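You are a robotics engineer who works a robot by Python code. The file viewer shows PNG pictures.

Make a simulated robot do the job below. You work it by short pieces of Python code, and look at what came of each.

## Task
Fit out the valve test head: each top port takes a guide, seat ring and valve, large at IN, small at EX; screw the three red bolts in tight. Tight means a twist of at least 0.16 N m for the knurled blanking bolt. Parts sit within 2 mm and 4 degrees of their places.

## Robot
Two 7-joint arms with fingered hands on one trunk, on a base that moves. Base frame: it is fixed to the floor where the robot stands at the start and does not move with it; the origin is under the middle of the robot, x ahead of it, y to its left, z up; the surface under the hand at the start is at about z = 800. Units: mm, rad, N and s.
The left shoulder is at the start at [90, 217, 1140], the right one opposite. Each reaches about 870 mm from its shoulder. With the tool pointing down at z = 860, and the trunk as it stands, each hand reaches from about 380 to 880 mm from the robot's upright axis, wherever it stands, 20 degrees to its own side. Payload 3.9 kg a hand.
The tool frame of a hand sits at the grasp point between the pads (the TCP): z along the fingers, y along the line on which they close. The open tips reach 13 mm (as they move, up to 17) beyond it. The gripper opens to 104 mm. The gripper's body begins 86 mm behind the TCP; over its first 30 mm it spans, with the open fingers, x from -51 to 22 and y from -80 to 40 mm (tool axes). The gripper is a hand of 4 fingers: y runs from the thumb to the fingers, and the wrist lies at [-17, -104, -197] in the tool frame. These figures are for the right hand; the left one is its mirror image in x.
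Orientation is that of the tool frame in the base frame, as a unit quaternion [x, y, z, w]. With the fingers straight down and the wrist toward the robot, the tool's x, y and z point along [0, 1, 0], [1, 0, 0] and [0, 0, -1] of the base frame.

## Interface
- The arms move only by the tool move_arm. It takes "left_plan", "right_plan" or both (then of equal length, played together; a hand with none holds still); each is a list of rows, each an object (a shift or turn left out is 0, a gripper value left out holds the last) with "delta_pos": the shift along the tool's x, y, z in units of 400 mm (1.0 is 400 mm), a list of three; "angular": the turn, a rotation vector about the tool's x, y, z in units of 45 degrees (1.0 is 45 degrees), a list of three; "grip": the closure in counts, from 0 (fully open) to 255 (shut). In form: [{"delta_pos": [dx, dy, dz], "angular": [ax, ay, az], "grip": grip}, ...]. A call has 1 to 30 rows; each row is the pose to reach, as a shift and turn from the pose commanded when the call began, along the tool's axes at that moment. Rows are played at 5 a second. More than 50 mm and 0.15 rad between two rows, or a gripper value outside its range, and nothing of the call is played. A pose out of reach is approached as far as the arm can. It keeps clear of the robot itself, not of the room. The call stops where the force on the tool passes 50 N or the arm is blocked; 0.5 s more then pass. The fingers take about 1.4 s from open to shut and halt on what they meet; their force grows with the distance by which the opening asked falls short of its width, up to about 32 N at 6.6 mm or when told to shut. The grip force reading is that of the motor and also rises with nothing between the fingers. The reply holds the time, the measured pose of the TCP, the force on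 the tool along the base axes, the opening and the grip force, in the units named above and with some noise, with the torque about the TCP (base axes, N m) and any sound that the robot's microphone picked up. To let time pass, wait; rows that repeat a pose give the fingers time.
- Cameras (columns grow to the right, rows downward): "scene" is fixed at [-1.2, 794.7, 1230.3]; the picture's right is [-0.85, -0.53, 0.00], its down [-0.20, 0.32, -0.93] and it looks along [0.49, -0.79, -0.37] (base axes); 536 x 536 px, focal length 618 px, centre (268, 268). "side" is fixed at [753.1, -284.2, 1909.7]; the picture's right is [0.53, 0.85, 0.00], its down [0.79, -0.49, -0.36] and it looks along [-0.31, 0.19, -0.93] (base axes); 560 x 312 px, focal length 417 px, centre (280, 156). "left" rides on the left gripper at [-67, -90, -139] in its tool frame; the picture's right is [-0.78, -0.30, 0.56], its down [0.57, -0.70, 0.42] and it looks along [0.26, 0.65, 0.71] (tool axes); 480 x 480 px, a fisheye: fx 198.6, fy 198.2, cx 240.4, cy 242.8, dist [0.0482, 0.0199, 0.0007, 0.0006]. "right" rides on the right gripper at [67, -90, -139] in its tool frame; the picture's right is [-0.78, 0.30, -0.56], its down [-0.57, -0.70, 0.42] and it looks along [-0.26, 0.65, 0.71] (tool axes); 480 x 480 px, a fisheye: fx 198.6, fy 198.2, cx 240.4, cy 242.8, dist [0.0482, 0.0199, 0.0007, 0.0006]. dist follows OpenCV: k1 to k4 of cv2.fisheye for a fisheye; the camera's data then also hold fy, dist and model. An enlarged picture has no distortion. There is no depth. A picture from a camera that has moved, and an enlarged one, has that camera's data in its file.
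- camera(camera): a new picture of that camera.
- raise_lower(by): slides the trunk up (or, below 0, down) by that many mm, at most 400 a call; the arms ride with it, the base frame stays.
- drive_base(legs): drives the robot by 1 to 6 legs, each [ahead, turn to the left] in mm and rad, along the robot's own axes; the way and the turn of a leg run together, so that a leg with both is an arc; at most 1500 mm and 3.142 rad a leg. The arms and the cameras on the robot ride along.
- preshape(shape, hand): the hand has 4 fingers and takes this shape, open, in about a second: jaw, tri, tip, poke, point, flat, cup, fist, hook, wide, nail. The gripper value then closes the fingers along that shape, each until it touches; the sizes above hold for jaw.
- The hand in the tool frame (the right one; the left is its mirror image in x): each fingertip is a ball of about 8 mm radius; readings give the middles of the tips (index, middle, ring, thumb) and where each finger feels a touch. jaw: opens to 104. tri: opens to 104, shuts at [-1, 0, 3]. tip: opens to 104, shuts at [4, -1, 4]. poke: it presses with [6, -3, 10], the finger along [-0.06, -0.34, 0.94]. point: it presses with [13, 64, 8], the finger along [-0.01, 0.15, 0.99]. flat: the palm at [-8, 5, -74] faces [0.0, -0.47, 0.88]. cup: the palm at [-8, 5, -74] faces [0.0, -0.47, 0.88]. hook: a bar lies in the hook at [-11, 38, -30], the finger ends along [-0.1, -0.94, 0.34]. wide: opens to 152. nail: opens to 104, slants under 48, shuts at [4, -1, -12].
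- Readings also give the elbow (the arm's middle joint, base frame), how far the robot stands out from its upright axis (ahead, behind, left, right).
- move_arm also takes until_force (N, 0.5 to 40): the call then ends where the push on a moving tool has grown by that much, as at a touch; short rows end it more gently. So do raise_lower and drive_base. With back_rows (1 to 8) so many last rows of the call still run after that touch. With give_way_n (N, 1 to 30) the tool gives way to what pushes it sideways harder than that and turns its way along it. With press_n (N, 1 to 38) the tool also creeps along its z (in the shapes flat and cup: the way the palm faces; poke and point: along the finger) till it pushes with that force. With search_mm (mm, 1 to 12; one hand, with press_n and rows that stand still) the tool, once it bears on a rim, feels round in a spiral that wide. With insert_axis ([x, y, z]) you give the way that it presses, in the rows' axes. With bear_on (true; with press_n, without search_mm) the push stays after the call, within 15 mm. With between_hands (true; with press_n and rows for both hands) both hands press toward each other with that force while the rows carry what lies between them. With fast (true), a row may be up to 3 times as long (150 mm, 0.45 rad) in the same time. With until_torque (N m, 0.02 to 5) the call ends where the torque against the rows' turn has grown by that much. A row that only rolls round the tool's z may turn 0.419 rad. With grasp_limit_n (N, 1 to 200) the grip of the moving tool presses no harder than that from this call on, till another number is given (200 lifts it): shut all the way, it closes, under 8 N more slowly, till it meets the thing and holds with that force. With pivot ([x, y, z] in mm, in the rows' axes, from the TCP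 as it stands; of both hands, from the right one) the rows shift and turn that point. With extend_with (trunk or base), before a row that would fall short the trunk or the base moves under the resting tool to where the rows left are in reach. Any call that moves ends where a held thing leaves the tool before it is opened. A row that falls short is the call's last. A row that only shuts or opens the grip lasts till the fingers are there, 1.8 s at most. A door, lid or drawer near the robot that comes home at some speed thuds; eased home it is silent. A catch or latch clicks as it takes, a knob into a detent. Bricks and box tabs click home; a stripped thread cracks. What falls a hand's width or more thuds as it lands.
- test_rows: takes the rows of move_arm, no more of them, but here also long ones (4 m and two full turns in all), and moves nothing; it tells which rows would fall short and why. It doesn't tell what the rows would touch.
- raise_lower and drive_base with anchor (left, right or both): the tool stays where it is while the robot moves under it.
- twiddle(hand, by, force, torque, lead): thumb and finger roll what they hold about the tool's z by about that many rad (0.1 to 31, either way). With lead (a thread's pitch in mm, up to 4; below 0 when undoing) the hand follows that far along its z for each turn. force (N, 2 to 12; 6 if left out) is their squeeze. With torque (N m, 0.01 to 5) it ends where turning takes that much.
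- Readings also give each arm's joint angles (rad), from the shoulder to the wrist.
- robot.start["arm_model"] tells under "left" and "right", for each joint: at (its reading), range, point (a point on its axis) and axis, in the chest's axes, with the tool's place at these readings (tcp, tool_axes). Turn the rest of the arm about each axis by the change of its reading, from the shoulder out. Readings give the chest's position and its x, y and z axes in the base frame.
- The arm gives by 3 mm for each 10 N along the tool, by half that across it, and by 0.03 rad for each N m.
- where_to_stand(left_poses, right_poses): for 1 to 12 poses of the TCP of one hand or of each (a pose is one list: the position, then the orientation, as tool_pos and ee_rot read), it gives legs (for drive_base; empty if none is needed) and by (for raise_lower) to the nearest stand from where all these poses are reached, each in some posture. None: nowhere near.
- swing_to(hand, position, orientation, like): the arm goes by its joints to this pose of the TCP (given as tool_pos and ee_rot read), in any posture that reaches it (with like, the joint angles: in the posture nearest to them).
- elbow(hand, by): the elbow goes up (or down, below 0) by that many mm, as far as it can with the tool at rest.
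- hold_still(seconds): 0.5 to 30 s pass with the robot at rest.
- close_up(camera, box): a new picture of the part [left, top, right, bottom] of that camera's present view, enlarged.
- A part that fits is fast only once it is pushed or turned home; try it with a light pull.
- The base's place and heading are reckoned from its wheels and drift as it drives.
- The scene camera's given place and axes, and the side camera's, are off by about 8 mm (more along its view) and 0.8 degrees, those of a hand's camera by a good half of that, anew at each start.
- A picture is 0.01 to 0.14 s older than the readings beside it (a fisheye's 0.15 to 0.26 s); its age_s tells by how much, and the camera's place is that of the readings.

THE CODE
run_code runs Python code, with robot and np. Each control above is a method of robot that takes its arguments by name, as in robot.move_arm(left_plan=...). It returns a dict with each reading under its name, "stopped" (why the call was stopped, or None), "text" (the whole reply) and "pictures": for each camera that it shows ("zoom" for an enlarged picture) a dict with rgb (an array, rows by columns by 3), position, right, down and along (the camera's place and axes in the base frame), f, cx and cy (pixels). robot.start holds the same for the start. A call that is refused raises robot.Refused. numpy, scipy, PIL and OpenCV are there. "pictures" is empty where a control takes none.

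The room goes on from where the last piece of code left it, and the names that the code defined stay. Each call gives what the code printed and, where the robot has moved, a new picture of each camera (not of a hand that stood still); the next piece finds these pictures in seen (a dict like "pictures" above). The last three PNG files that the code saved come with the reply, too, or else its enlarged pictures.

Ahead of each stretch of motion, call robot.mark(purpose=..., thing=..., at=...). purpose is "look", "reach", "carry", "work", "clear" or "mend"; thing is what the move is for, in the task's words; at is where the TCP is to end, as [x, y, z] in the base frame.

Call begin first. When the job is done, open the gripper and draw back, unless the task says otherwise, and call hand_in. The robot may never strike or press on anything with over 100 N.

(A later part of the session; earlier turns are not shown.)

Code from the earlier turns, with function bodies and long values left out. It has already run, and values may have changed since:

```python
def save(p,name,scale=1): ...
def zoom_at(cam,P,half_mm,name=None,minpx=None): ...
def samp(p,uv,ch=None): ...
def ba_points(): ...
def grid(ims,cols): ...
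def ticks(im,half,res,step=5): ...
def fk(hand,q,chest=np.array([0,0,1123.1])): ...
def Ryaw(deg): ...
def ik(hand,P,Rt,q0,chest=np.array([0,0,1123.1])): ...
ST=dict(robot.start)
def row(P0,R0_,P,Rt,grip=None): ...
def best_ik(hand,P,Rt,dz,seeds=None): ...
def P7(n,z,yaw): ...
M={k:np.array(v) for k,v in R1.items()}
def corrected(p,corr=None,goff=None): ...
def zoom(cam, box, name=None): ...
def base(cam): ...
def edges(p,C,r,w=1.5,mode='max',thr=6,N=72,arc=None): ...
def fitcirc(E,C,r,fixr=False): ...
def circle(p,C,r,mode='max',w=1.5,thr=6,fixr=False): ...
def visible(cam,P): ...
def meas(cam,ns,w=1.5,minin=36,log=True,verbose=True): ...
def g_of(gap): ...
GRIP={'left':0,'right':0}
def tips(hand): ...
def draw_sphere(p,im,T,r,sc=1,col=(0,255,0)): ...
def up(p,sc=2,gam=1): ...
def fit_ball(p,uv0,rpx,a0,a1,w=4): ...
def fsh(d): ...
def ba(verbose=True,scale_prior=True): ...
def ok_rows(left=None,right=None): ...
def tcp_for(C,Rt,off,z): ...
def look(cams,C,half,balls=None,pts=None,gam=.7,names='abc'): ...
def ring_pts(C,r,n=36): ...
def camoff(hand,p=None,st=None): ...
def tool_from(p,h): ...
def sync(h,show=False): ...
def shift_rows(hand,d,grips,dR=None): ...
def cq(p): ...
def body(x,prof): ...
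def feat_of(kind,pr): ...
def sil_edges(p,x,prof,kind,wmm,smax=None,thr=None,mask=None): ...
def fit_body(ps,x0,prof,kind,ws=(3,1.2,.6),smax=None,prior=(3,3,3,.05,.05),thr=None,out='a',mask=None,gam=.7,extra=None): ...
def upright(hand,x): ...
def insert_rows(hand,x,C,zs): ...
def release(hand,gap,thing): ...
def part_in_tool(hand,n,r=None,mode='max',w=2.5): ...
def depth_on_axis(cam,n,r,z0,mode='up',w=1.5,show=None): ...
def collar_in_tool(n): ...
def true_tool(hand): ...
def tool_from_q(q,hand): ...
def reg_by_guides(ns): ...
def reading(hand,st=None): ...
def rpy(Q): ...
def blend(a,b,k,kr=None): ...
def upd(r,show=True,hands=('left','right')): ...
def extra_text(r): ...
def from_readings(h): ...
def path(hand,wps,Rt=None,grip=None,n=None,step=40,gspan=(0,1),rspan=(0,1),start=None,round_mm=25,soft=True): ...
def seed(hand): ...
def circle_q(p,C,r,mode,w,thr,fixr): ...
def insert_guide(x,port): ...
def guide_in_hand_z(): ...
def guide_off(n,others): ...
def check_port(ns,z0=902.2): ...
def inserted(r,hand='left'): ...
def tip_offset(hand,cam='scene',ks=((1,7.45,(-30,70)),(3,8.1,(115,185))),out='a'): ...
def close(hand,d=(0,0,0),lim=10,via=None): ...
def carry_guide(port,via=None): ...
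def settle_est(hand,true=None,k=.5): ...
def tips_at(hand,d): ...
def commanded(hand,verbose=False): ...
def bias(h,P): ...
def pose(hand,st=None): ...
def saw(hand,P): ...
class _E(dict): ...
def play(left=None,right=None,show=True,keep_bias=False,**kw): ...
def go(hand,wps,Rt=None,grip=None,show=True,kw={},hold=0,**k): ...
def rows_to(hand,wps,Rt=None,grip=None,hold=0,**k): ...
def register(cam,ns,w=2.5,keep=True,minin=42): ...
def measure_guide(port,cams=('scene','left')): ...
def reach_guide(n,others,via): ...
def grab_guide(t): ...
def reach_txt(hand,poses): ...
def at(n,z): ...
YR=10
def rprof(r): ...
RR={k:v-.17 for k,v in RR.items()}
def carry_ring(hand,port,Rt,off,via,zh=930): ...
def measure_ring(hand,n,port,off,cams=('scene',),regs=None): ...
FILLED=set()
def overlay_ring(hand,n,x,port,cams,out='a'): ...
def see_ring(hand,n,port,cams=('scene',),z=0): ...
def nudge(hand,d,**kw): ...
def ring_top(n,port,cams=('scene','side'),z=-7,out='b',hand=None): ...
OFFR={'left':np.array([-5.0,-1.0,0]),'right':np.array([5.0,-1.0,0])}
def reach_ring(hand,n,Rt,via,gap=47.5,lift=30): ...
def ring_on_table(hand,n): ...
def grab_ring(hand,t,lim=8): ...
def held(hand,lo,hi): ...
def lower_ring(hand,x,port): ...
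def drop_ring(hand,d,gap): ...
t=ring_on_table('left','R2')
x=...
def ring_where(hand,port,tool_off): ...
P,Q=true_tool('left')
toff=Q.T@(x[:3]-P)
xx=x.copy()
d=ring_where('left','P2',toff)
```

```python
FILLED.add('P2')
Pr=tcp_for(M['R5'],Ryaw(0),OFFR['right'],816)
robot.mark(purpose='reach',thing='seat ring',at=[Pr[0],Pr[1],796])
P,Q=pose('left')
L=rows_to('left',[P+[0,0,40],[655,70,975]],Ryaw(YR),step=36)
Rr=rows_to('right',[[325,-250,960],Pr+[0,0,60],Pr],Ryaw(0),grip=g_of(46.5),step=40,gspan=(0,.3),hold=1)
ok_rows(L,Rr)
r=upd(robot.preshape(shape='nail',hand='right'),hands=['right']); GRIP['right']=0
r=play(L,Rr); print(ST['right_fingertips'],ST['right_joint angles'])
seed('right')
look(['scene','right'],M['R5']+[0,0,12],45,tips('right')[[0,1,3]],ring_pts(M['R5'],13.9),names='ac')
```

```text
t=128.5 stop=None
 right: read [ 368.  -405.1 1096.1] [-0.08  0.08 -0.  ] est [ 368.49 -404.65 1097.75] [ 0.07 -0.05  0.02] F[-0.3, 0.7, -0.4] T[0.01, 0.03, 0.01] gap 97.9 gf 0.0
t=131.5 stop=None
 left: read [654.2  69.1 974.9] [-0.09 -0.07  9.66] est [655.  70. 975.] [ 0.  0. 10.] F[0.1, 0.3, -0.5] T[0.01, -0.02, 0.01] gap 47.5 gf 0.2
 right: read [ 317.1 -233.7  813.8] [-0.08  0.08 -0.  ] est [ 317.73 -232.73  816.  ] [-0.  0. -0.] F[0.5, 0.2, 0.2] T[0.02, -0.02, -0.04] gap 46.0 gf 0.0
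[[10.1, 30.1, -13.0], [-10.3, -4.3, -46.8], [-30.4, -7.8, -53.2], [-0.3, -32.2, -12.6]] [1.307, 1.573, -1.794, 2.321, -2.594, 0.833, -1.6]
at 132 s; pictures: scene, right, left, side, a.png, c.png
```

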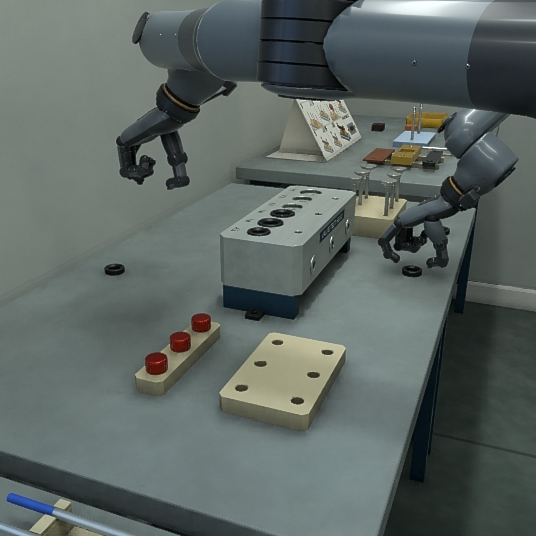

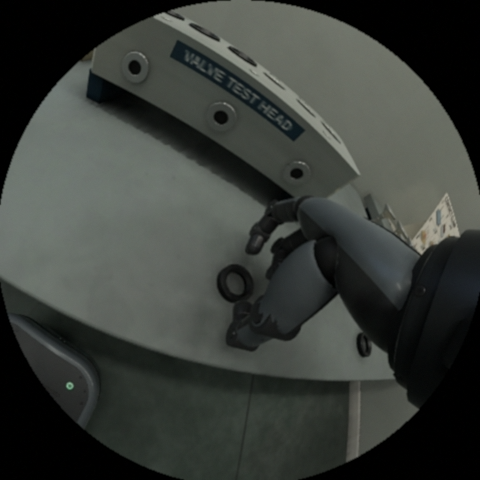

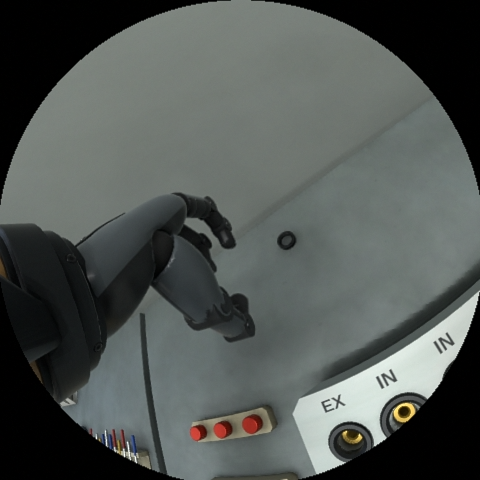

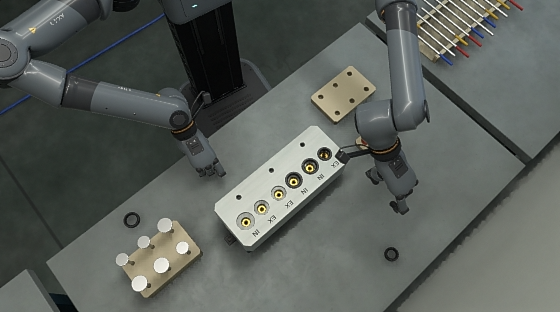

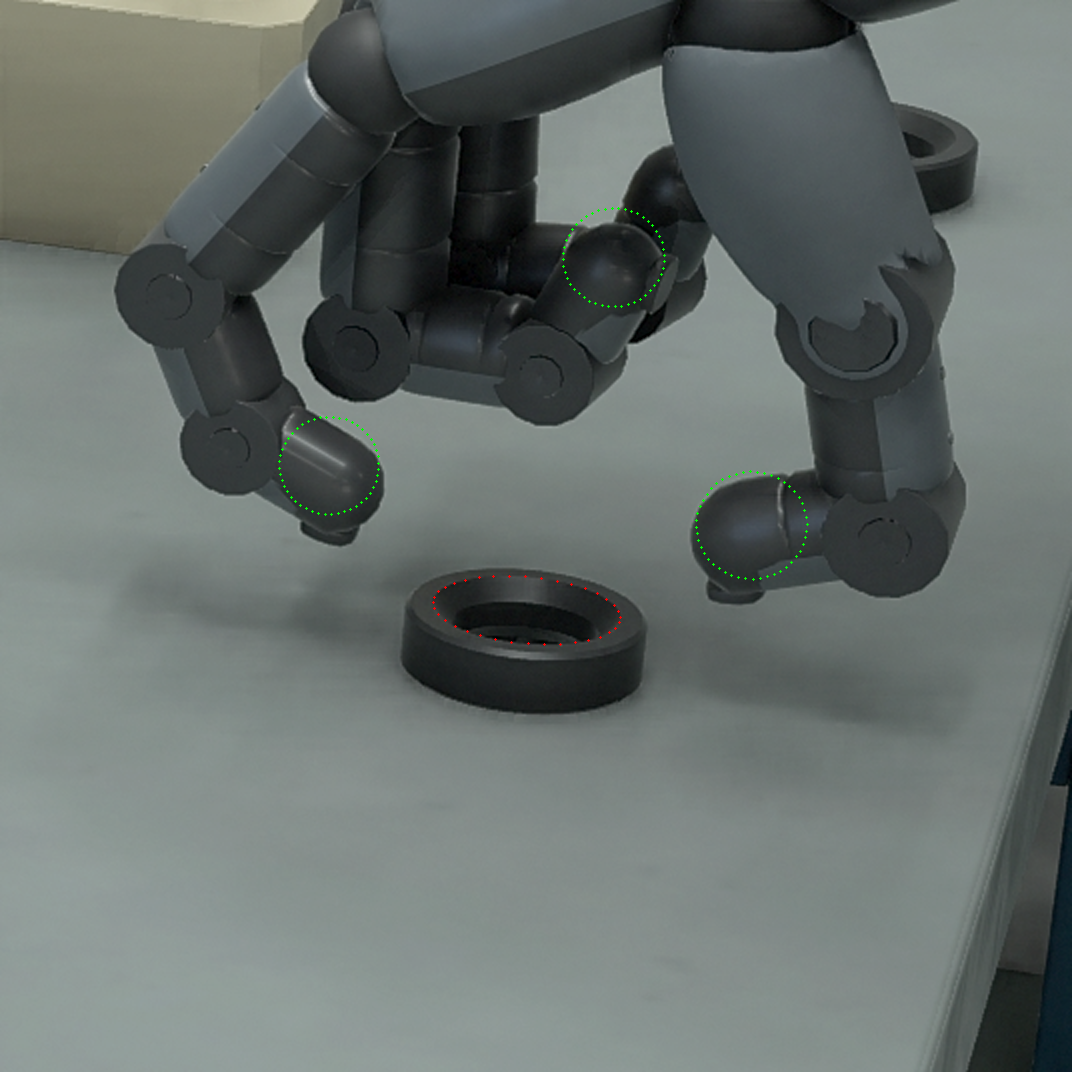

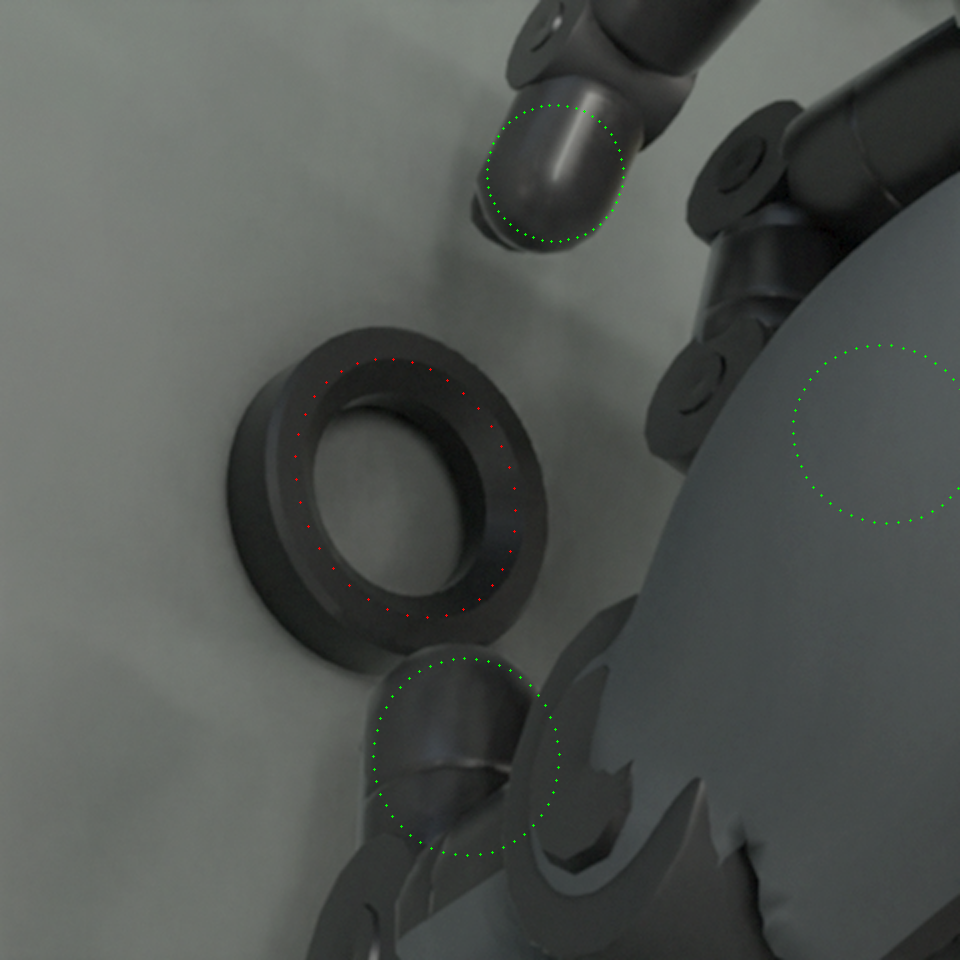

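```python
p=zoom('right',[200,95,245,140]); save(up(p,1.5,.4),'c')
P,Q=pose('right'); saw('right',P+[0,0,-1.5])
t=ring_on_table('right','R5')
Ph=tcp_for(M['P5'],Ryaw(10),OFFR['right'],926)
print(reach_txt('right',[(at('R5',880),Ryaw(0)),(np.array([380,-215,955.]),Ryaw(5)),(Ph+[0,0,20],Ryaw(10)),(Ph-[0,0,12],Ryaw(10))]))
if np.linalg.norm((t-OFFR['right'])[:2])<3.5:
    r=grab_ring('right',t)
```

```text
fit [ 317.69 -227.54  800.19] lean deg [ 0.01 -0.02] sd [0.02 0.02 0.02] [0.03 0.03] [('right', 198, 210, np.float64(-0.0))]
 ring seen - map [0.95 0.19 0.  ] in tool [ 5.19 -0.05 14.31]
every row is in reach
 shift [0.76 0.15]
  (commanded pose read back) [ 318.28 -232.52  795.86]
t=133.3 stop=None
 right: read [ 318.7 -232.2  796.8] [-0.08  0.08 -0.  ] est [ 316.78 -233.72  794.36] [-0.04  0.08  0.01] F[0.7, -0.3, 0.8] T[-0.01, 0.04, 0.0] gap 46.0 gf 0.0
[[13.9, 24.9, -4.7], None, None, [5.8, -27.8, -4.1]]
  (commanded pose read back) [ 318.38 -232.45  794.53]
t=134.8 stop=None
 right: read [ 316.9 -232.5  794.6] [-0.08  0.08 -0.  ] est [ 316.88 -233.65  793.03] [-0.04  0.07  0.01] F[-0.4, -0.2, 4.4] T[0.04, -0.01, -0.02] gap 30.4 gf 8.1
[[9.1, 20.4, -11.7], [-10.9, -5.2, -51.3], [-29.8, -6.9, -58.5], [0.5, -24.9, -13.1]] [[8.3, 17.3, -9.8], None, None, [2.7, -19.0, -12.5]]
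at 135 s; pictures: scene, right, side, c.png, a.png
```

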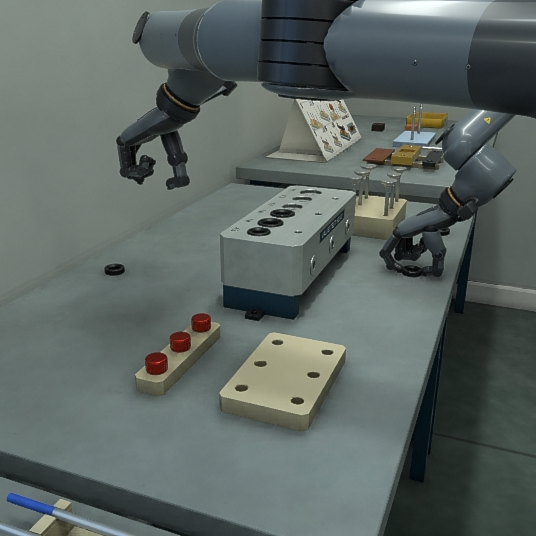

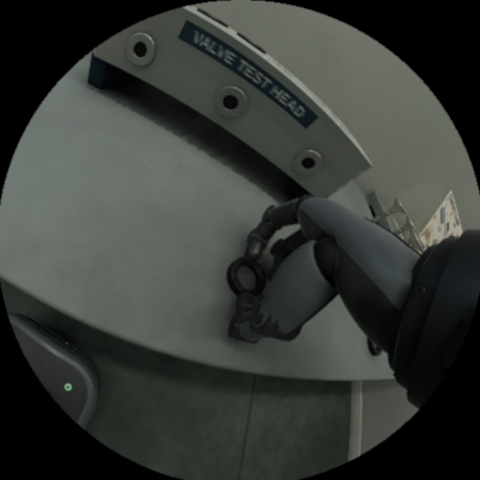

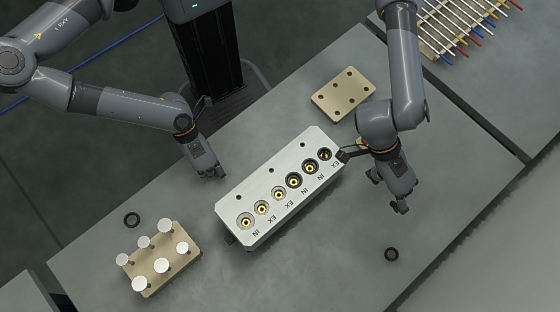

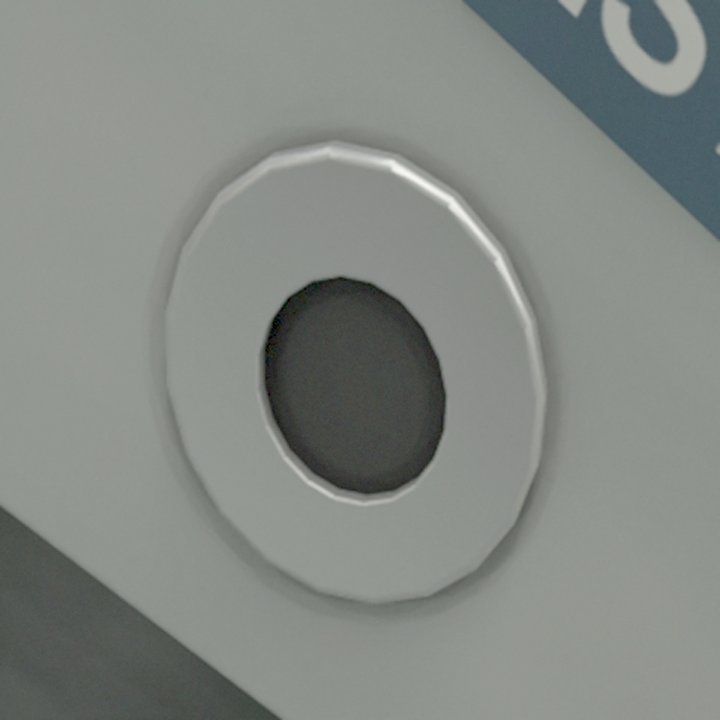

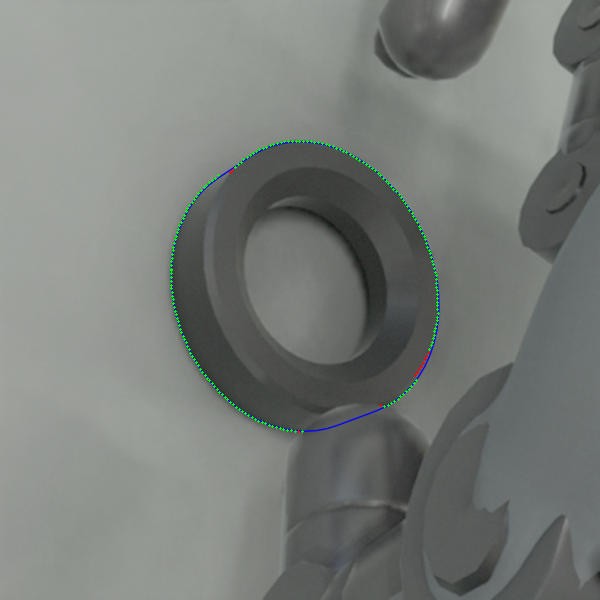

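```python
carry_ring('right','P5',Ryaw(10),[4.5,-1.0,0],via=[[340,-226,952]],zh=927)
x=measure_ring('right','R5','P5',[4.5,-1.0,-4],cams=('scene',))
overlay_ring('right','R5',x,'P5',['scene','right'],out='b')
```

```text
t=138.6 stop=None
 right: read [ 524.1 -188.9  927. ] [-0.09 -0.07 10.23] est [ 523.73 -189.05  927.  ] [ 0.  0. 10.] F[0.0, 0.5, -1.0] T[-0.01, 0.0, -0.01] gap 29.9 gf 8.1
  [[9.1, 20.4, -11.7], [-10.5, -3.2, -57.5], [-29.0, -5.5, -63.9], [-0.6, -25.7, -12.5]] [[7.7, 16.1, -11.6], None, None, [2.1, -18.2, -13.2]]
 reg right ['P4', 'H2', 'H3'] rms 0.17 true [ 524.3  -189.08  927.16] [-0.1  -0.   10.23] true-est [ 0.56 -0.02  0.16] true-cmd [-0.94 -1.22 -0.94] true-camread [ 0.47  0.59 -0.61]
 fit [ 523.11 -183.8   931.15] lean deg [0.36 0.07] sd [0.04 0.02 0.04] [0.11 0.13] [('scene', 58, 62, np.float64(-0.04)), ('right', 154, 178, np.float64(-0.0))]
 bottom - port [ 1.14  0.99 10.76] in tool [ 5.39 -0.23 -3.99]
at 139 s; pictures: scene, right, side, a.png, b.png
```

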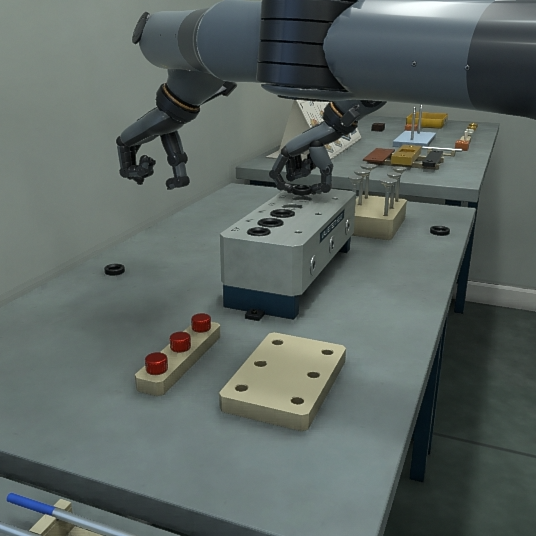

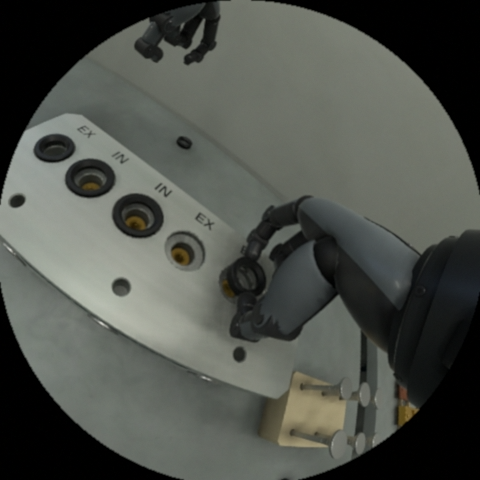

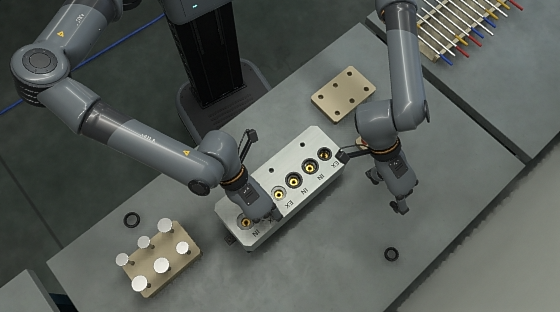

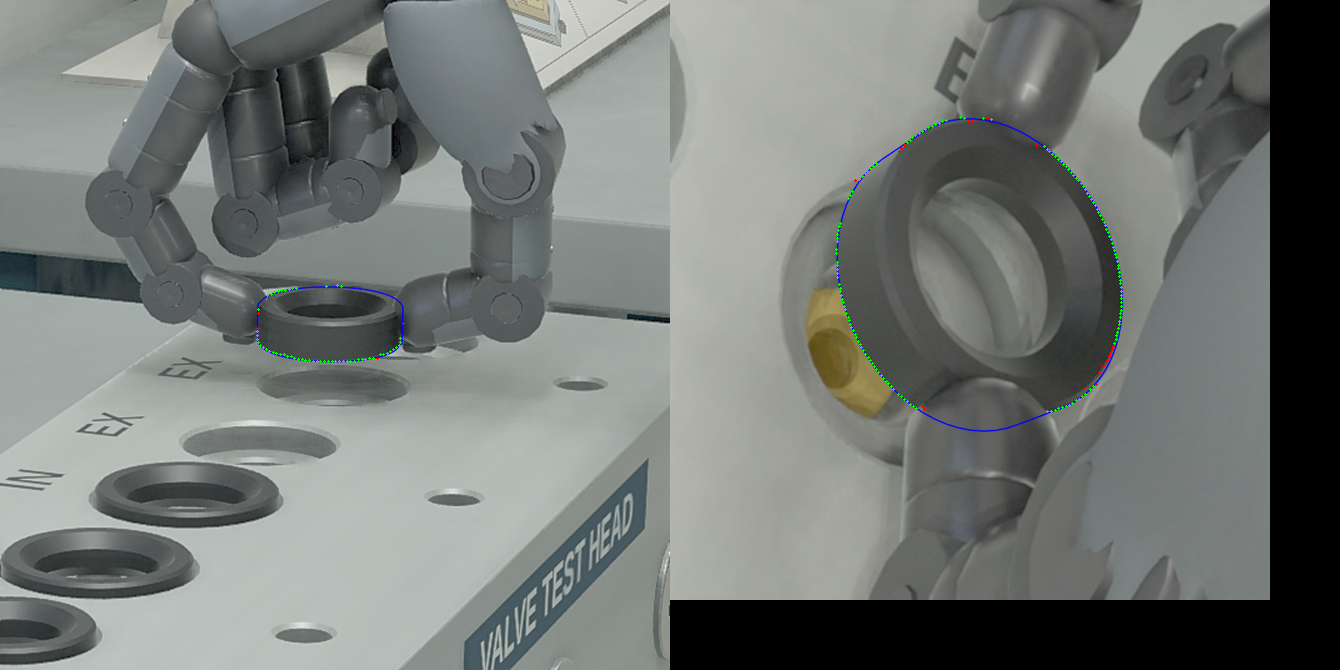

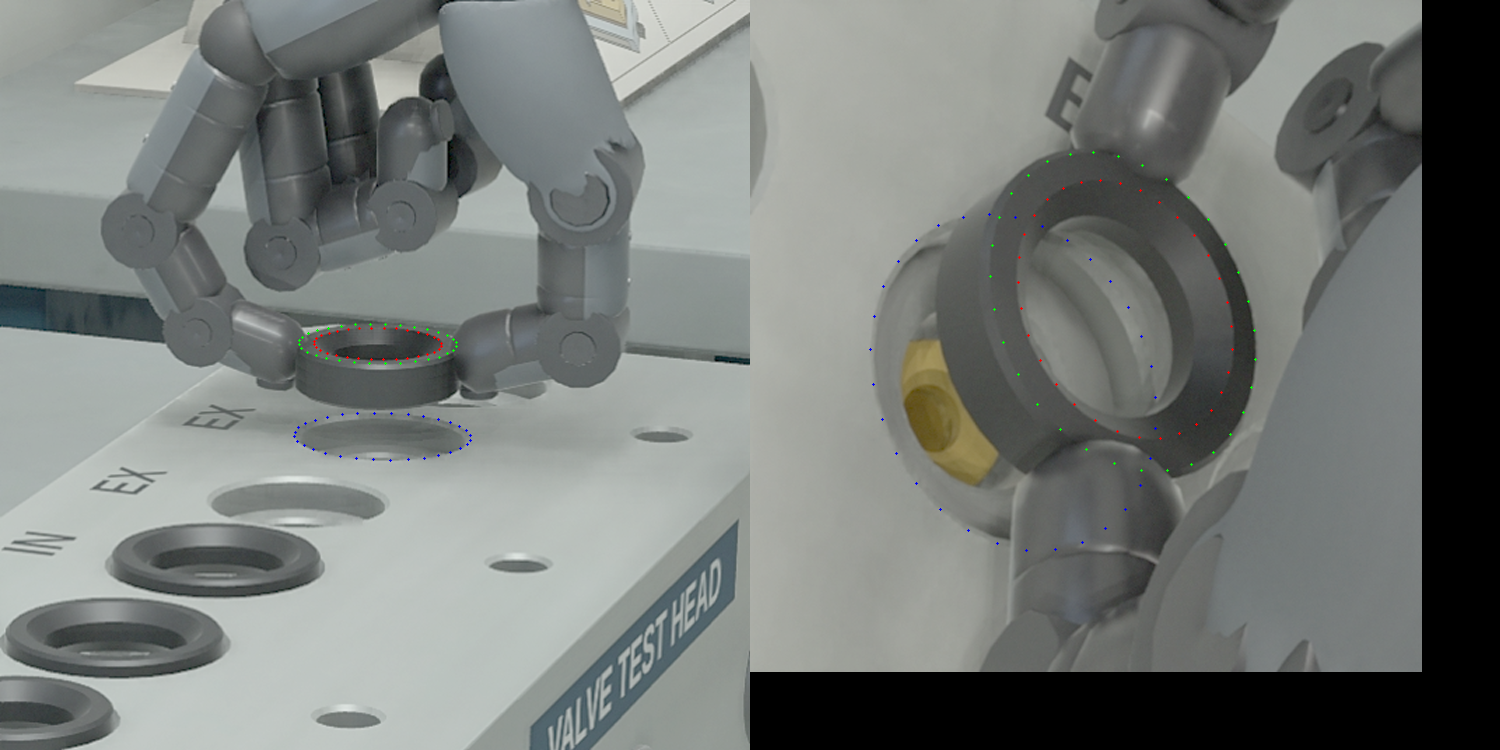

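```python
P,Q=true_tool('right'); toff=Q.T@(x[:3]-P)
r=lower_ring('right',x,'P5')
d=ring_where('right','P5',toff)
if np.linalg.norm(d[:2])<1.8 and d[2]<1.8:
    drop_ring('right',-d[:2] if np.linalg.norm(d[:2])>.7 else [0,0],45)
ring_top('R5','P5',cams=('scene','side','right'));
```

```text
t=140.0 stop=None
 right: read [ 524.1 -188.7  915.4] [-0.09 -0.07 10.14] est [ 523.17 -190.07  914.2 ] [ 0.01 -0.22 10.  ] F[0.1, -0.9, 1.1] T[-0.01, 0.02, 0.02] gap 30.0 gf 8.1
 reg right ['P4', 'H2', 'H3'] rms 0.39 true [ 522.75 -190.49  916.35] [-0.2  -0.11 10.21] true-est [-0.42 -0.42  2.15] true-cmd [-1.35 -1.64  1.21] true-camread [-0.3  -0.9  -1.41]
 ring - port [-0.41 -0.41 -0.06]
t=141.5 stop=None
 right: read [ 523.8 -188.4  915.5] [ 0.    0.   10.23] est [ 522.75 -190.49  916.35] [ 0.01 -0.22 10.  ] F[0.4, 0.6, 1.9] T[0.01, 0.03, 0.03] gap 45.3 gf 8.4
[[9.9, 28.4, -11.8], [-10.6, -2.4, -46.5], [-30.1, -6.8, -55.8], [1.1, -29.7, -14.0]] [[13.7, 24.0, -4.3], None, None, [6.0, -24.9, -4.2]]
at 142 s; pictures: scene, right, side, b.png
```

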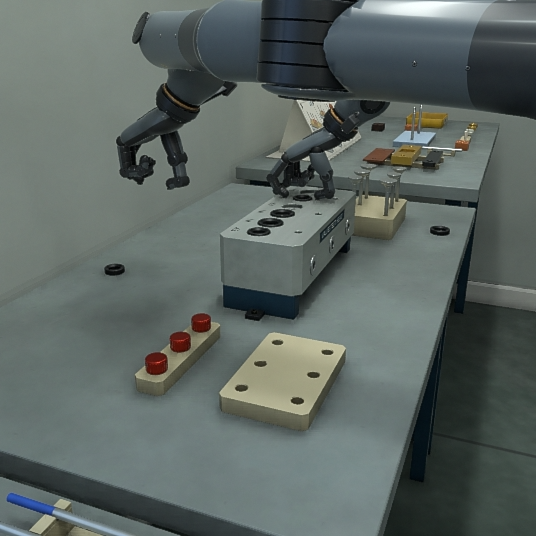

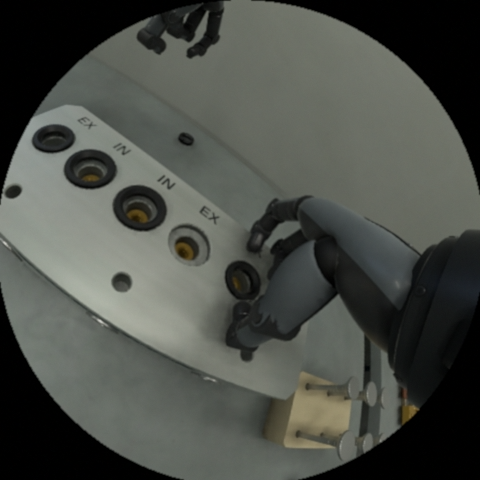

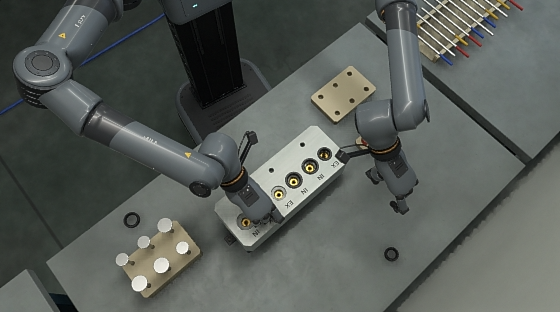

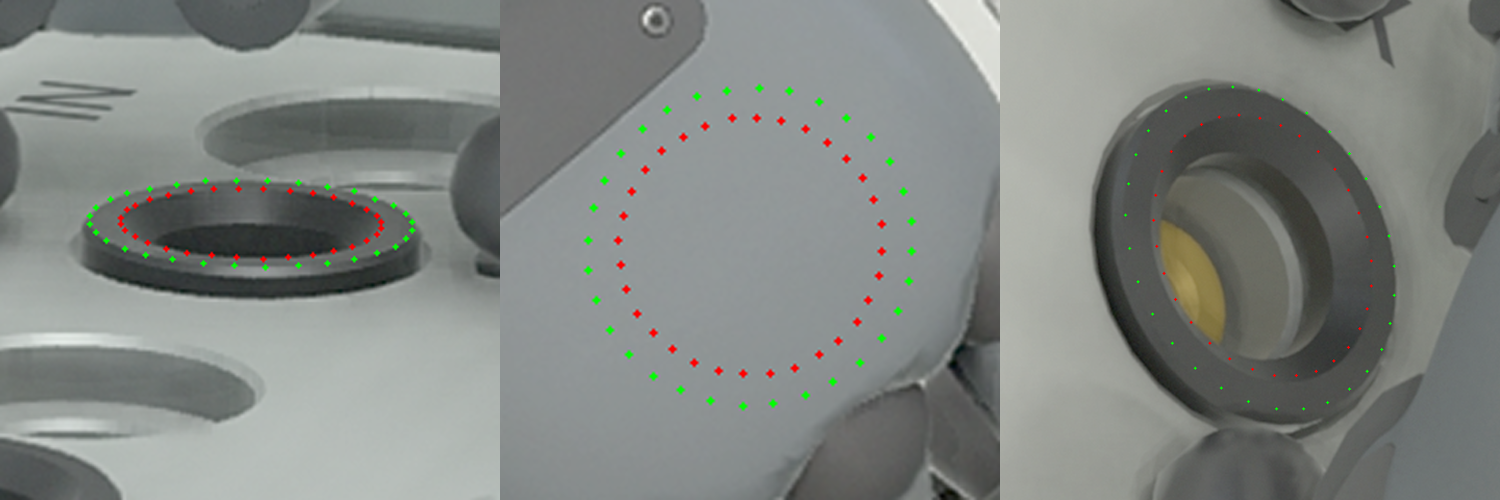

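```python
FILLED.add('P5')
r=reach_ring('right','R6',Ryaw(-15),via=[[400,-310,955],[340,-460,940]],lift=38)
t=ring_on_table('right','R6')
Ph=tcp_for(M['P6'],Ryaw(10),OFFR['right'],926)
print(reach_txt('right',[(at('R6',880),Ryaw(-15)),(np.array([345,-440,955.]),Ryaw(-10)),(Ph+[0,0,20],Ryaw(10)),(Ph-[0,0,12],Ryaw(10))]))
```

```text
t=145.1 stop=None
 right: read [ 345.5 -488.4  814.5] [  0.34  -0.12 -14.95] est [ 343.14 -490.05  814.  ] [  0.   0. -15.] F[-0.4, -0.7, 0.6] T[-0.02, -0.01, -0.03] gap 47.0 gf 0.1
[[10.0, 29.9, -11.6], [-11.2, -2.6, -45.9], [-30.1, -7.1, -53.6], [1.8, -32.4, -13.7]]
 fit [ 342.93 -485.5   800.15] lean deg [ 0.03 -0.03] sd [0.02 0.02 0.02] [0.03 0.03] [('right', 121, 221, np.float64(-0.12))]
 ring seen - map [-0.54 -0.54 -0.03] in tool [ 4.34 -1.39 13.85]
every row is in reach
at 145 s; pictures: scene, right, side, a.png
```

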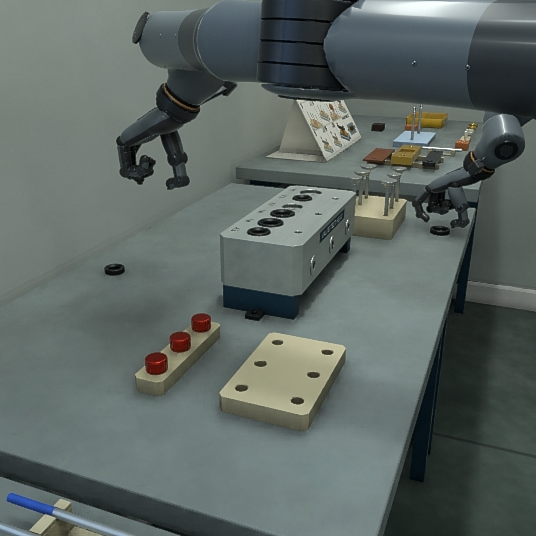

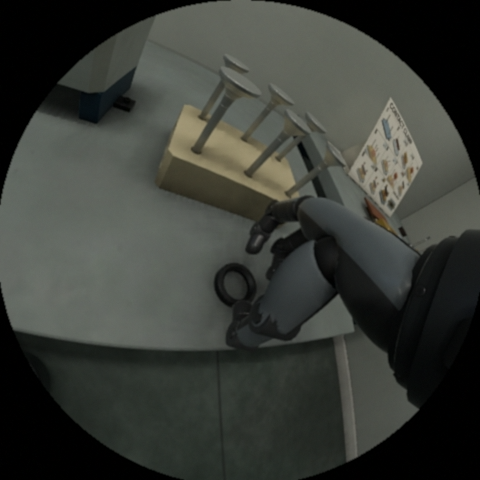

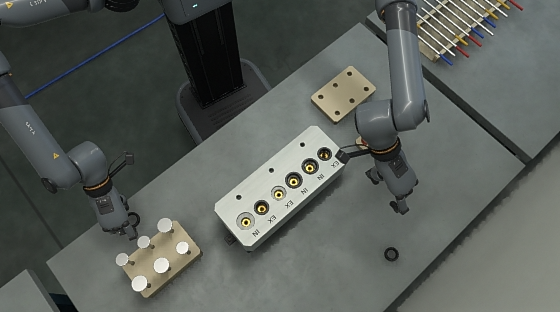

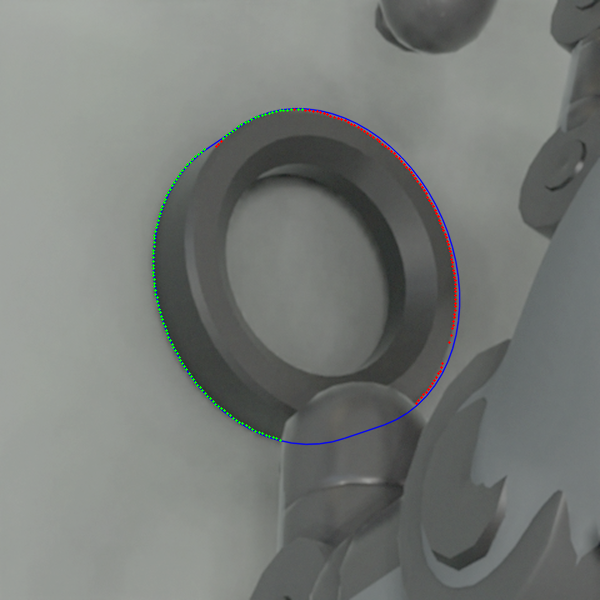

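```python
def ring_on_table(hand,n):
    seed(hand); p=zoom_at(hand,M[n]-[0,0,5],RR[n]+10); x0=np.array([*(M[n]-[0,0,10]),0,0])
    x=fit_body([p],x0,rprof(RR[n]),'dark',ws=(4,1.5,.6),prior=(4,4,.4,.0005,.0005),thr=6,gam=.5)
    P,Q=pose(hand); t=Q.T@(x[:3]-P); print(' ring seen - map',x[:3]-x0[:3],'in tool',t); return t
t=ring_on_table('right','R6')
if np.linalg.norm((t-OFFR['right'])[:2])<3.5:
    r=grab_ring('right',t)
    if r and held('right',32,42):
        carry_ring('right','P6',Ryaw(10),[5.2,-0.8,0],via=[[345,-450,956]],zh=927)
        x=measure_ring('right','R6','P6',[5.2,-0.8,-4],cams=('scene',))
```

```text
fit [ 343.61 -486.21  798.53] lean deg [ 0.01 -0.02] sd [0.03 0.04 0.06] [0.03 0.03] [('right', 223, 226, np.float64(-0.01))]
 ring seen - map [ 0.14 -1.24 -1.66] in tool [ 3.83 -0.55 15.47]
 shift [ 0.11 -1.  ]
  (commanded pose read back) [ 344.38 -490.16  796.09]
t=147.0 stop=None
 right: read [ 344.  -490.9  796.2] [  0.34  -0.12 -14.95] est [ 343.01 -491.46  795.54] [ -0.03  -0.01 -15.01] F[-0.7, -0.7, 1.5] T[0.04, 0.04, 0.03] gap 47.1 gf 0.0
[None, None, None, [6.0, -28.3, -3.9]]
  (commanded pose read back) [ 344.35 -490.13  793.71]
t=148.7 stop=None
 right: read [ 344.2 -489.4  795.9] [  0.34  -0.12 -14.95] est [ 342.98 -491.42  793.16] [ -0.    -0.01 -15.01] F[-0.8, 0.2, 3.5] T[0.03, 0.04, -0.01] gap 37.1 gf 8.0
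[[9.5, 24.4, -12.4], [-11.1, -2.7, -54.6], [-30.0, -6.6, -62.1], [0.1, -27.2, -12.9]] [[9.5, 20.3, -12.1], None, None, [2.8, -21.2, -12.2]]
t=152.9 stop=None
 right: read [ 533.8 -236.2  927.7] [0.18 0.15 9.98] est [ 532.1  -239.09  927.  ] [ 0.  0. 10.] F[0.6, 0.4, 0.1] T[0.01, -0.03, -0.01] gap 37.0 gf 7.6
  [[9.5, 24.4, -12.4], [-11.8, -1.3, -57.2], [-29.4, -3.9, -64.6], [1.0, -27.5, -12.9]] [[7.8, 21.2, -11.8], None, None, [1.7, -20.9, -13.0]]
 reg right ['P4', 'H2', 'H3'] rms 0.3 true [ 533.5  -237.4   928.54] [0.04 0.07 9.97] true-est [1.39 1.69 1.54] true-cmd [0.23 0.24 1.75] true-camread [-0.43  0.42 -0.15]
 fit [ 533.36 -231.43  931.96] lean deg [-1.09  0.15] sd [0.03 0.02 0.03] [0.08 0.08] [('scene', 86, 93, np.float64(-0.09)), ('right', 192, 223, np.float64(0.01))]
 bottom - port [ 2.95  2.68 11.58] in tool [ 5.91  0.89 -3.42]
at 153 s; pictures: scene, right, side, a.png
```

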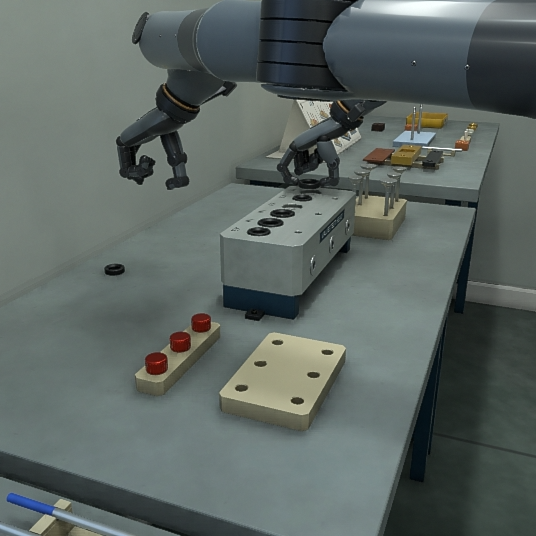

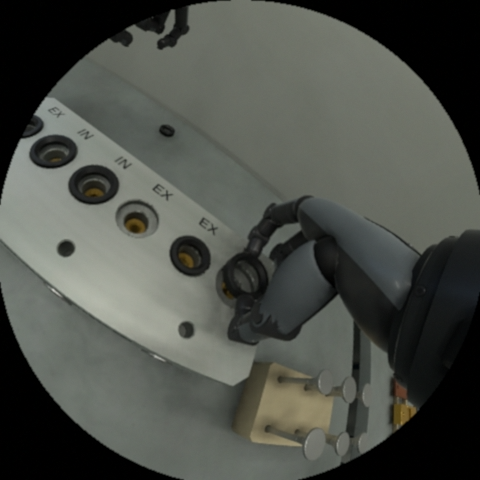

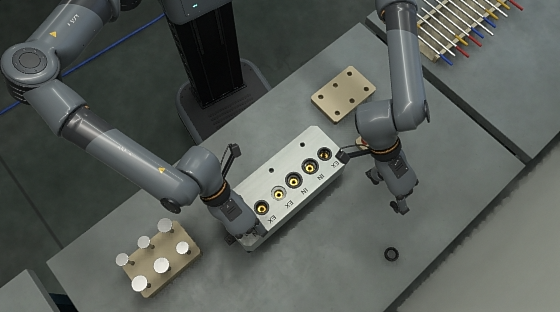

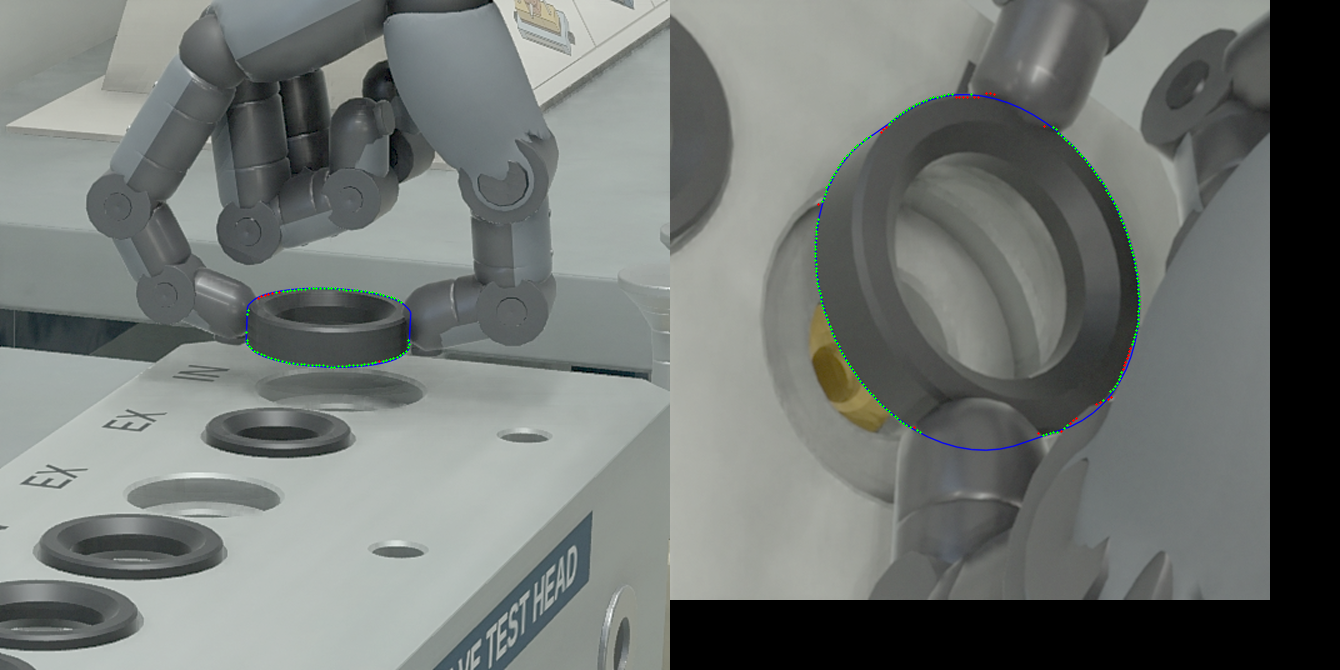

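```python
P,Q=true_tool('right'); toff=Q.T@(x[:3]-P)
xx=x.copy(); xx[:2]-=[.4,.4]
r=lower_ring('right',xx,'P6')
d=ring_where('right','P6',toff)
if np.linalg.norm(d[:2])<1.8 and d[2]<1.8:
    drop_ring('right',-d[:2] if np.linalg.norm(d[:2])>.7 else [0,0],47.5)
ring_top('R6','P6',cams=('scene','right'));
```

```text
(commanded pose read back) [ 530.82 -239.71  914.36]
t=154.8 stop=stopped in row 5 (right hand): the force on the tool changed by as much as was asked; the commanded pose now lies on the row's line, as far along as the tool got
 right: read [ 530.6 -240.4  915.4] [-0.02  0.73  9.82] est [ 531.05 -239.47  916.11] [ 0.18  0.63 10.01] F[-0.6, 0.6, 0.5] T[-0.04, -0.01, 0.04] gap 37.0 gf 8.4
  >> ["stopped in row 5 (right hand): the force on the tool changed by as much as was asked; the commanded pose now lies on the row's line, as far along as the tool got"]
 reg right ['P4', 'H2', 'H3'] rms 0.17 true [ 530.36 -240.65  915.58] [ 0.1   0.7  10.06] true-est [-0.69 -1.18 -0.53] true-cmd [-0.46 -0.94  1.21] true-camread [ 0.51 -0.05 -1.24]
 ring - port [-0.17 -0.56 -1.39]
t=155.9 stop=None
 right: read [ 530.7 -240.4  915.7] [-0.03  0.57  9.82] est [ 530.36 -240.65  915.58] [ 0.18  0.63 10.01] F[-1.3, 0.3, 1.5] T[0.01, 0.04, -0.02] gap 47.6 gf 0.0
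[[9.7, 30.9, -13.1], [-11.8, -1.3, -57.2], [-29.4, -3.9, -64.6], [0.1, -32.0, -13.2]] [[13.9, 26.2, -4.5], None, None, [5.0, -27.7, -4.0]]
at 156 s; pictures: scene, right, side, b.png
```

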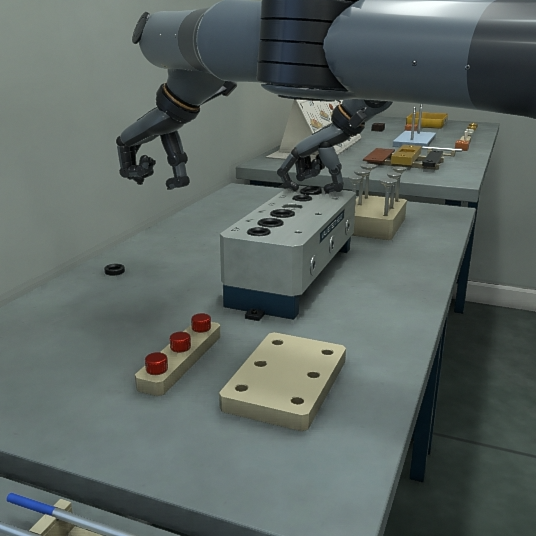

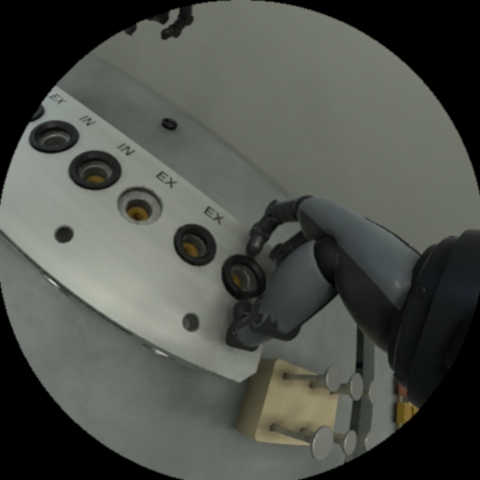

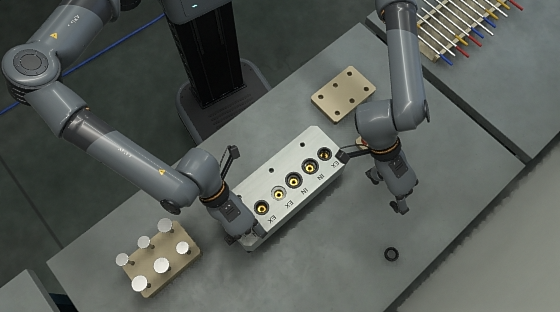

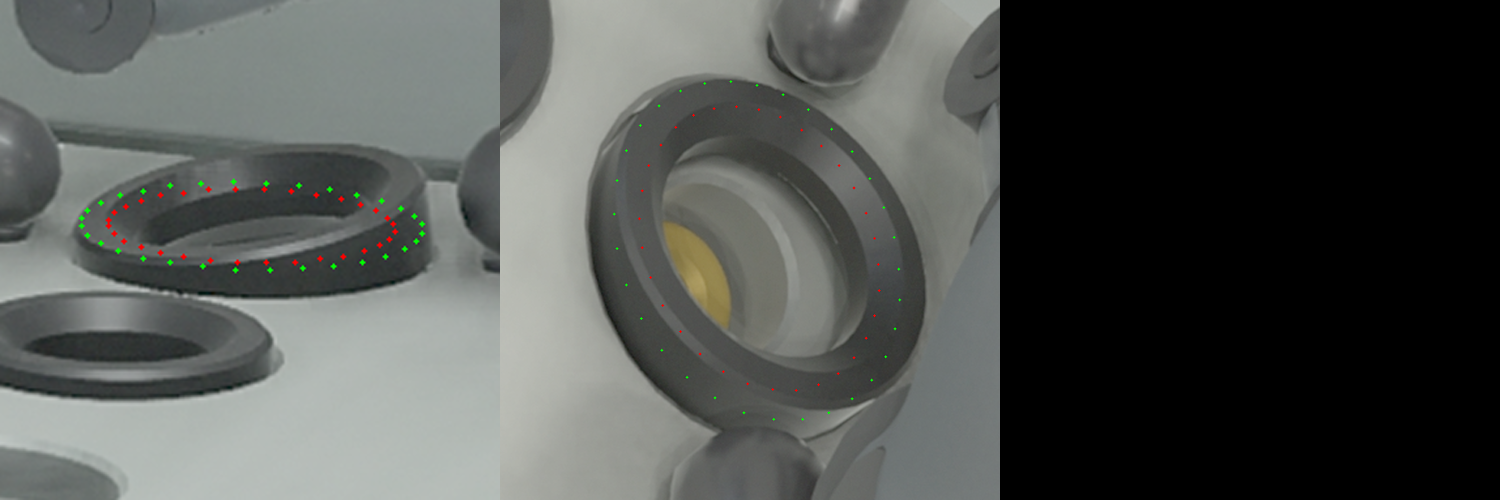

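```python
register('right',['P4','H2','H3'],minin=50,keep=False); base('scene')
x0=np.array([*(M['P6']+[0,0,-3.7]),np.radians(8),np.radians(4)])
ps=[zoom_at(c,M['P6']+[0,0,5],RR['R6']+10) for c in('scene','right')]
xc=fit_body(ps,x0,rprof(RR['R6']),'dark',ws=(2.5,1.2,.6),prior=(1,1,2,.1,.1),thr=8,gam=.5,smax=(8.5,10))
print(xc[:3]-M['P6'],'high side direction',np.degrees(np.arctan2(-xc[4],-xc[3])))
overlay_ring('right','R6',xc,'P6',['scene','right'],out='b')
print(tips('right'))
```

```text
reg right ['P4', 'H2', 'H3'] rms 0.17 true [ 530.38 -240.76  915.75] [ 0.15  0.64 10.06] true-est [ 0.02 -0.11  0.17] true-cmd [-0.44 -1.05  1.38] true-camread [ 0.54 -0.11 -1.32]
 fit [ 529.26 -234.43  916.4 ] lean deg [6.14 8.99] sd [0.06 0.04 0.07] [0.29 0.18] [('scene', 44, 46, np.float64(0.04)), ('right', 101, 122, np.float64(-0.01))]
[-1.15 -0.32 -3.98] high side direction -124.33830260360384
[[ 559.27 -225.85  928.53]
 [ 531.8  -252.67  972.92]
 [ 532.39 -270.47  980.29]
 [ 499.   -246.24  929.3 ]]
at 156 s; pictures: a.png, b.png
```

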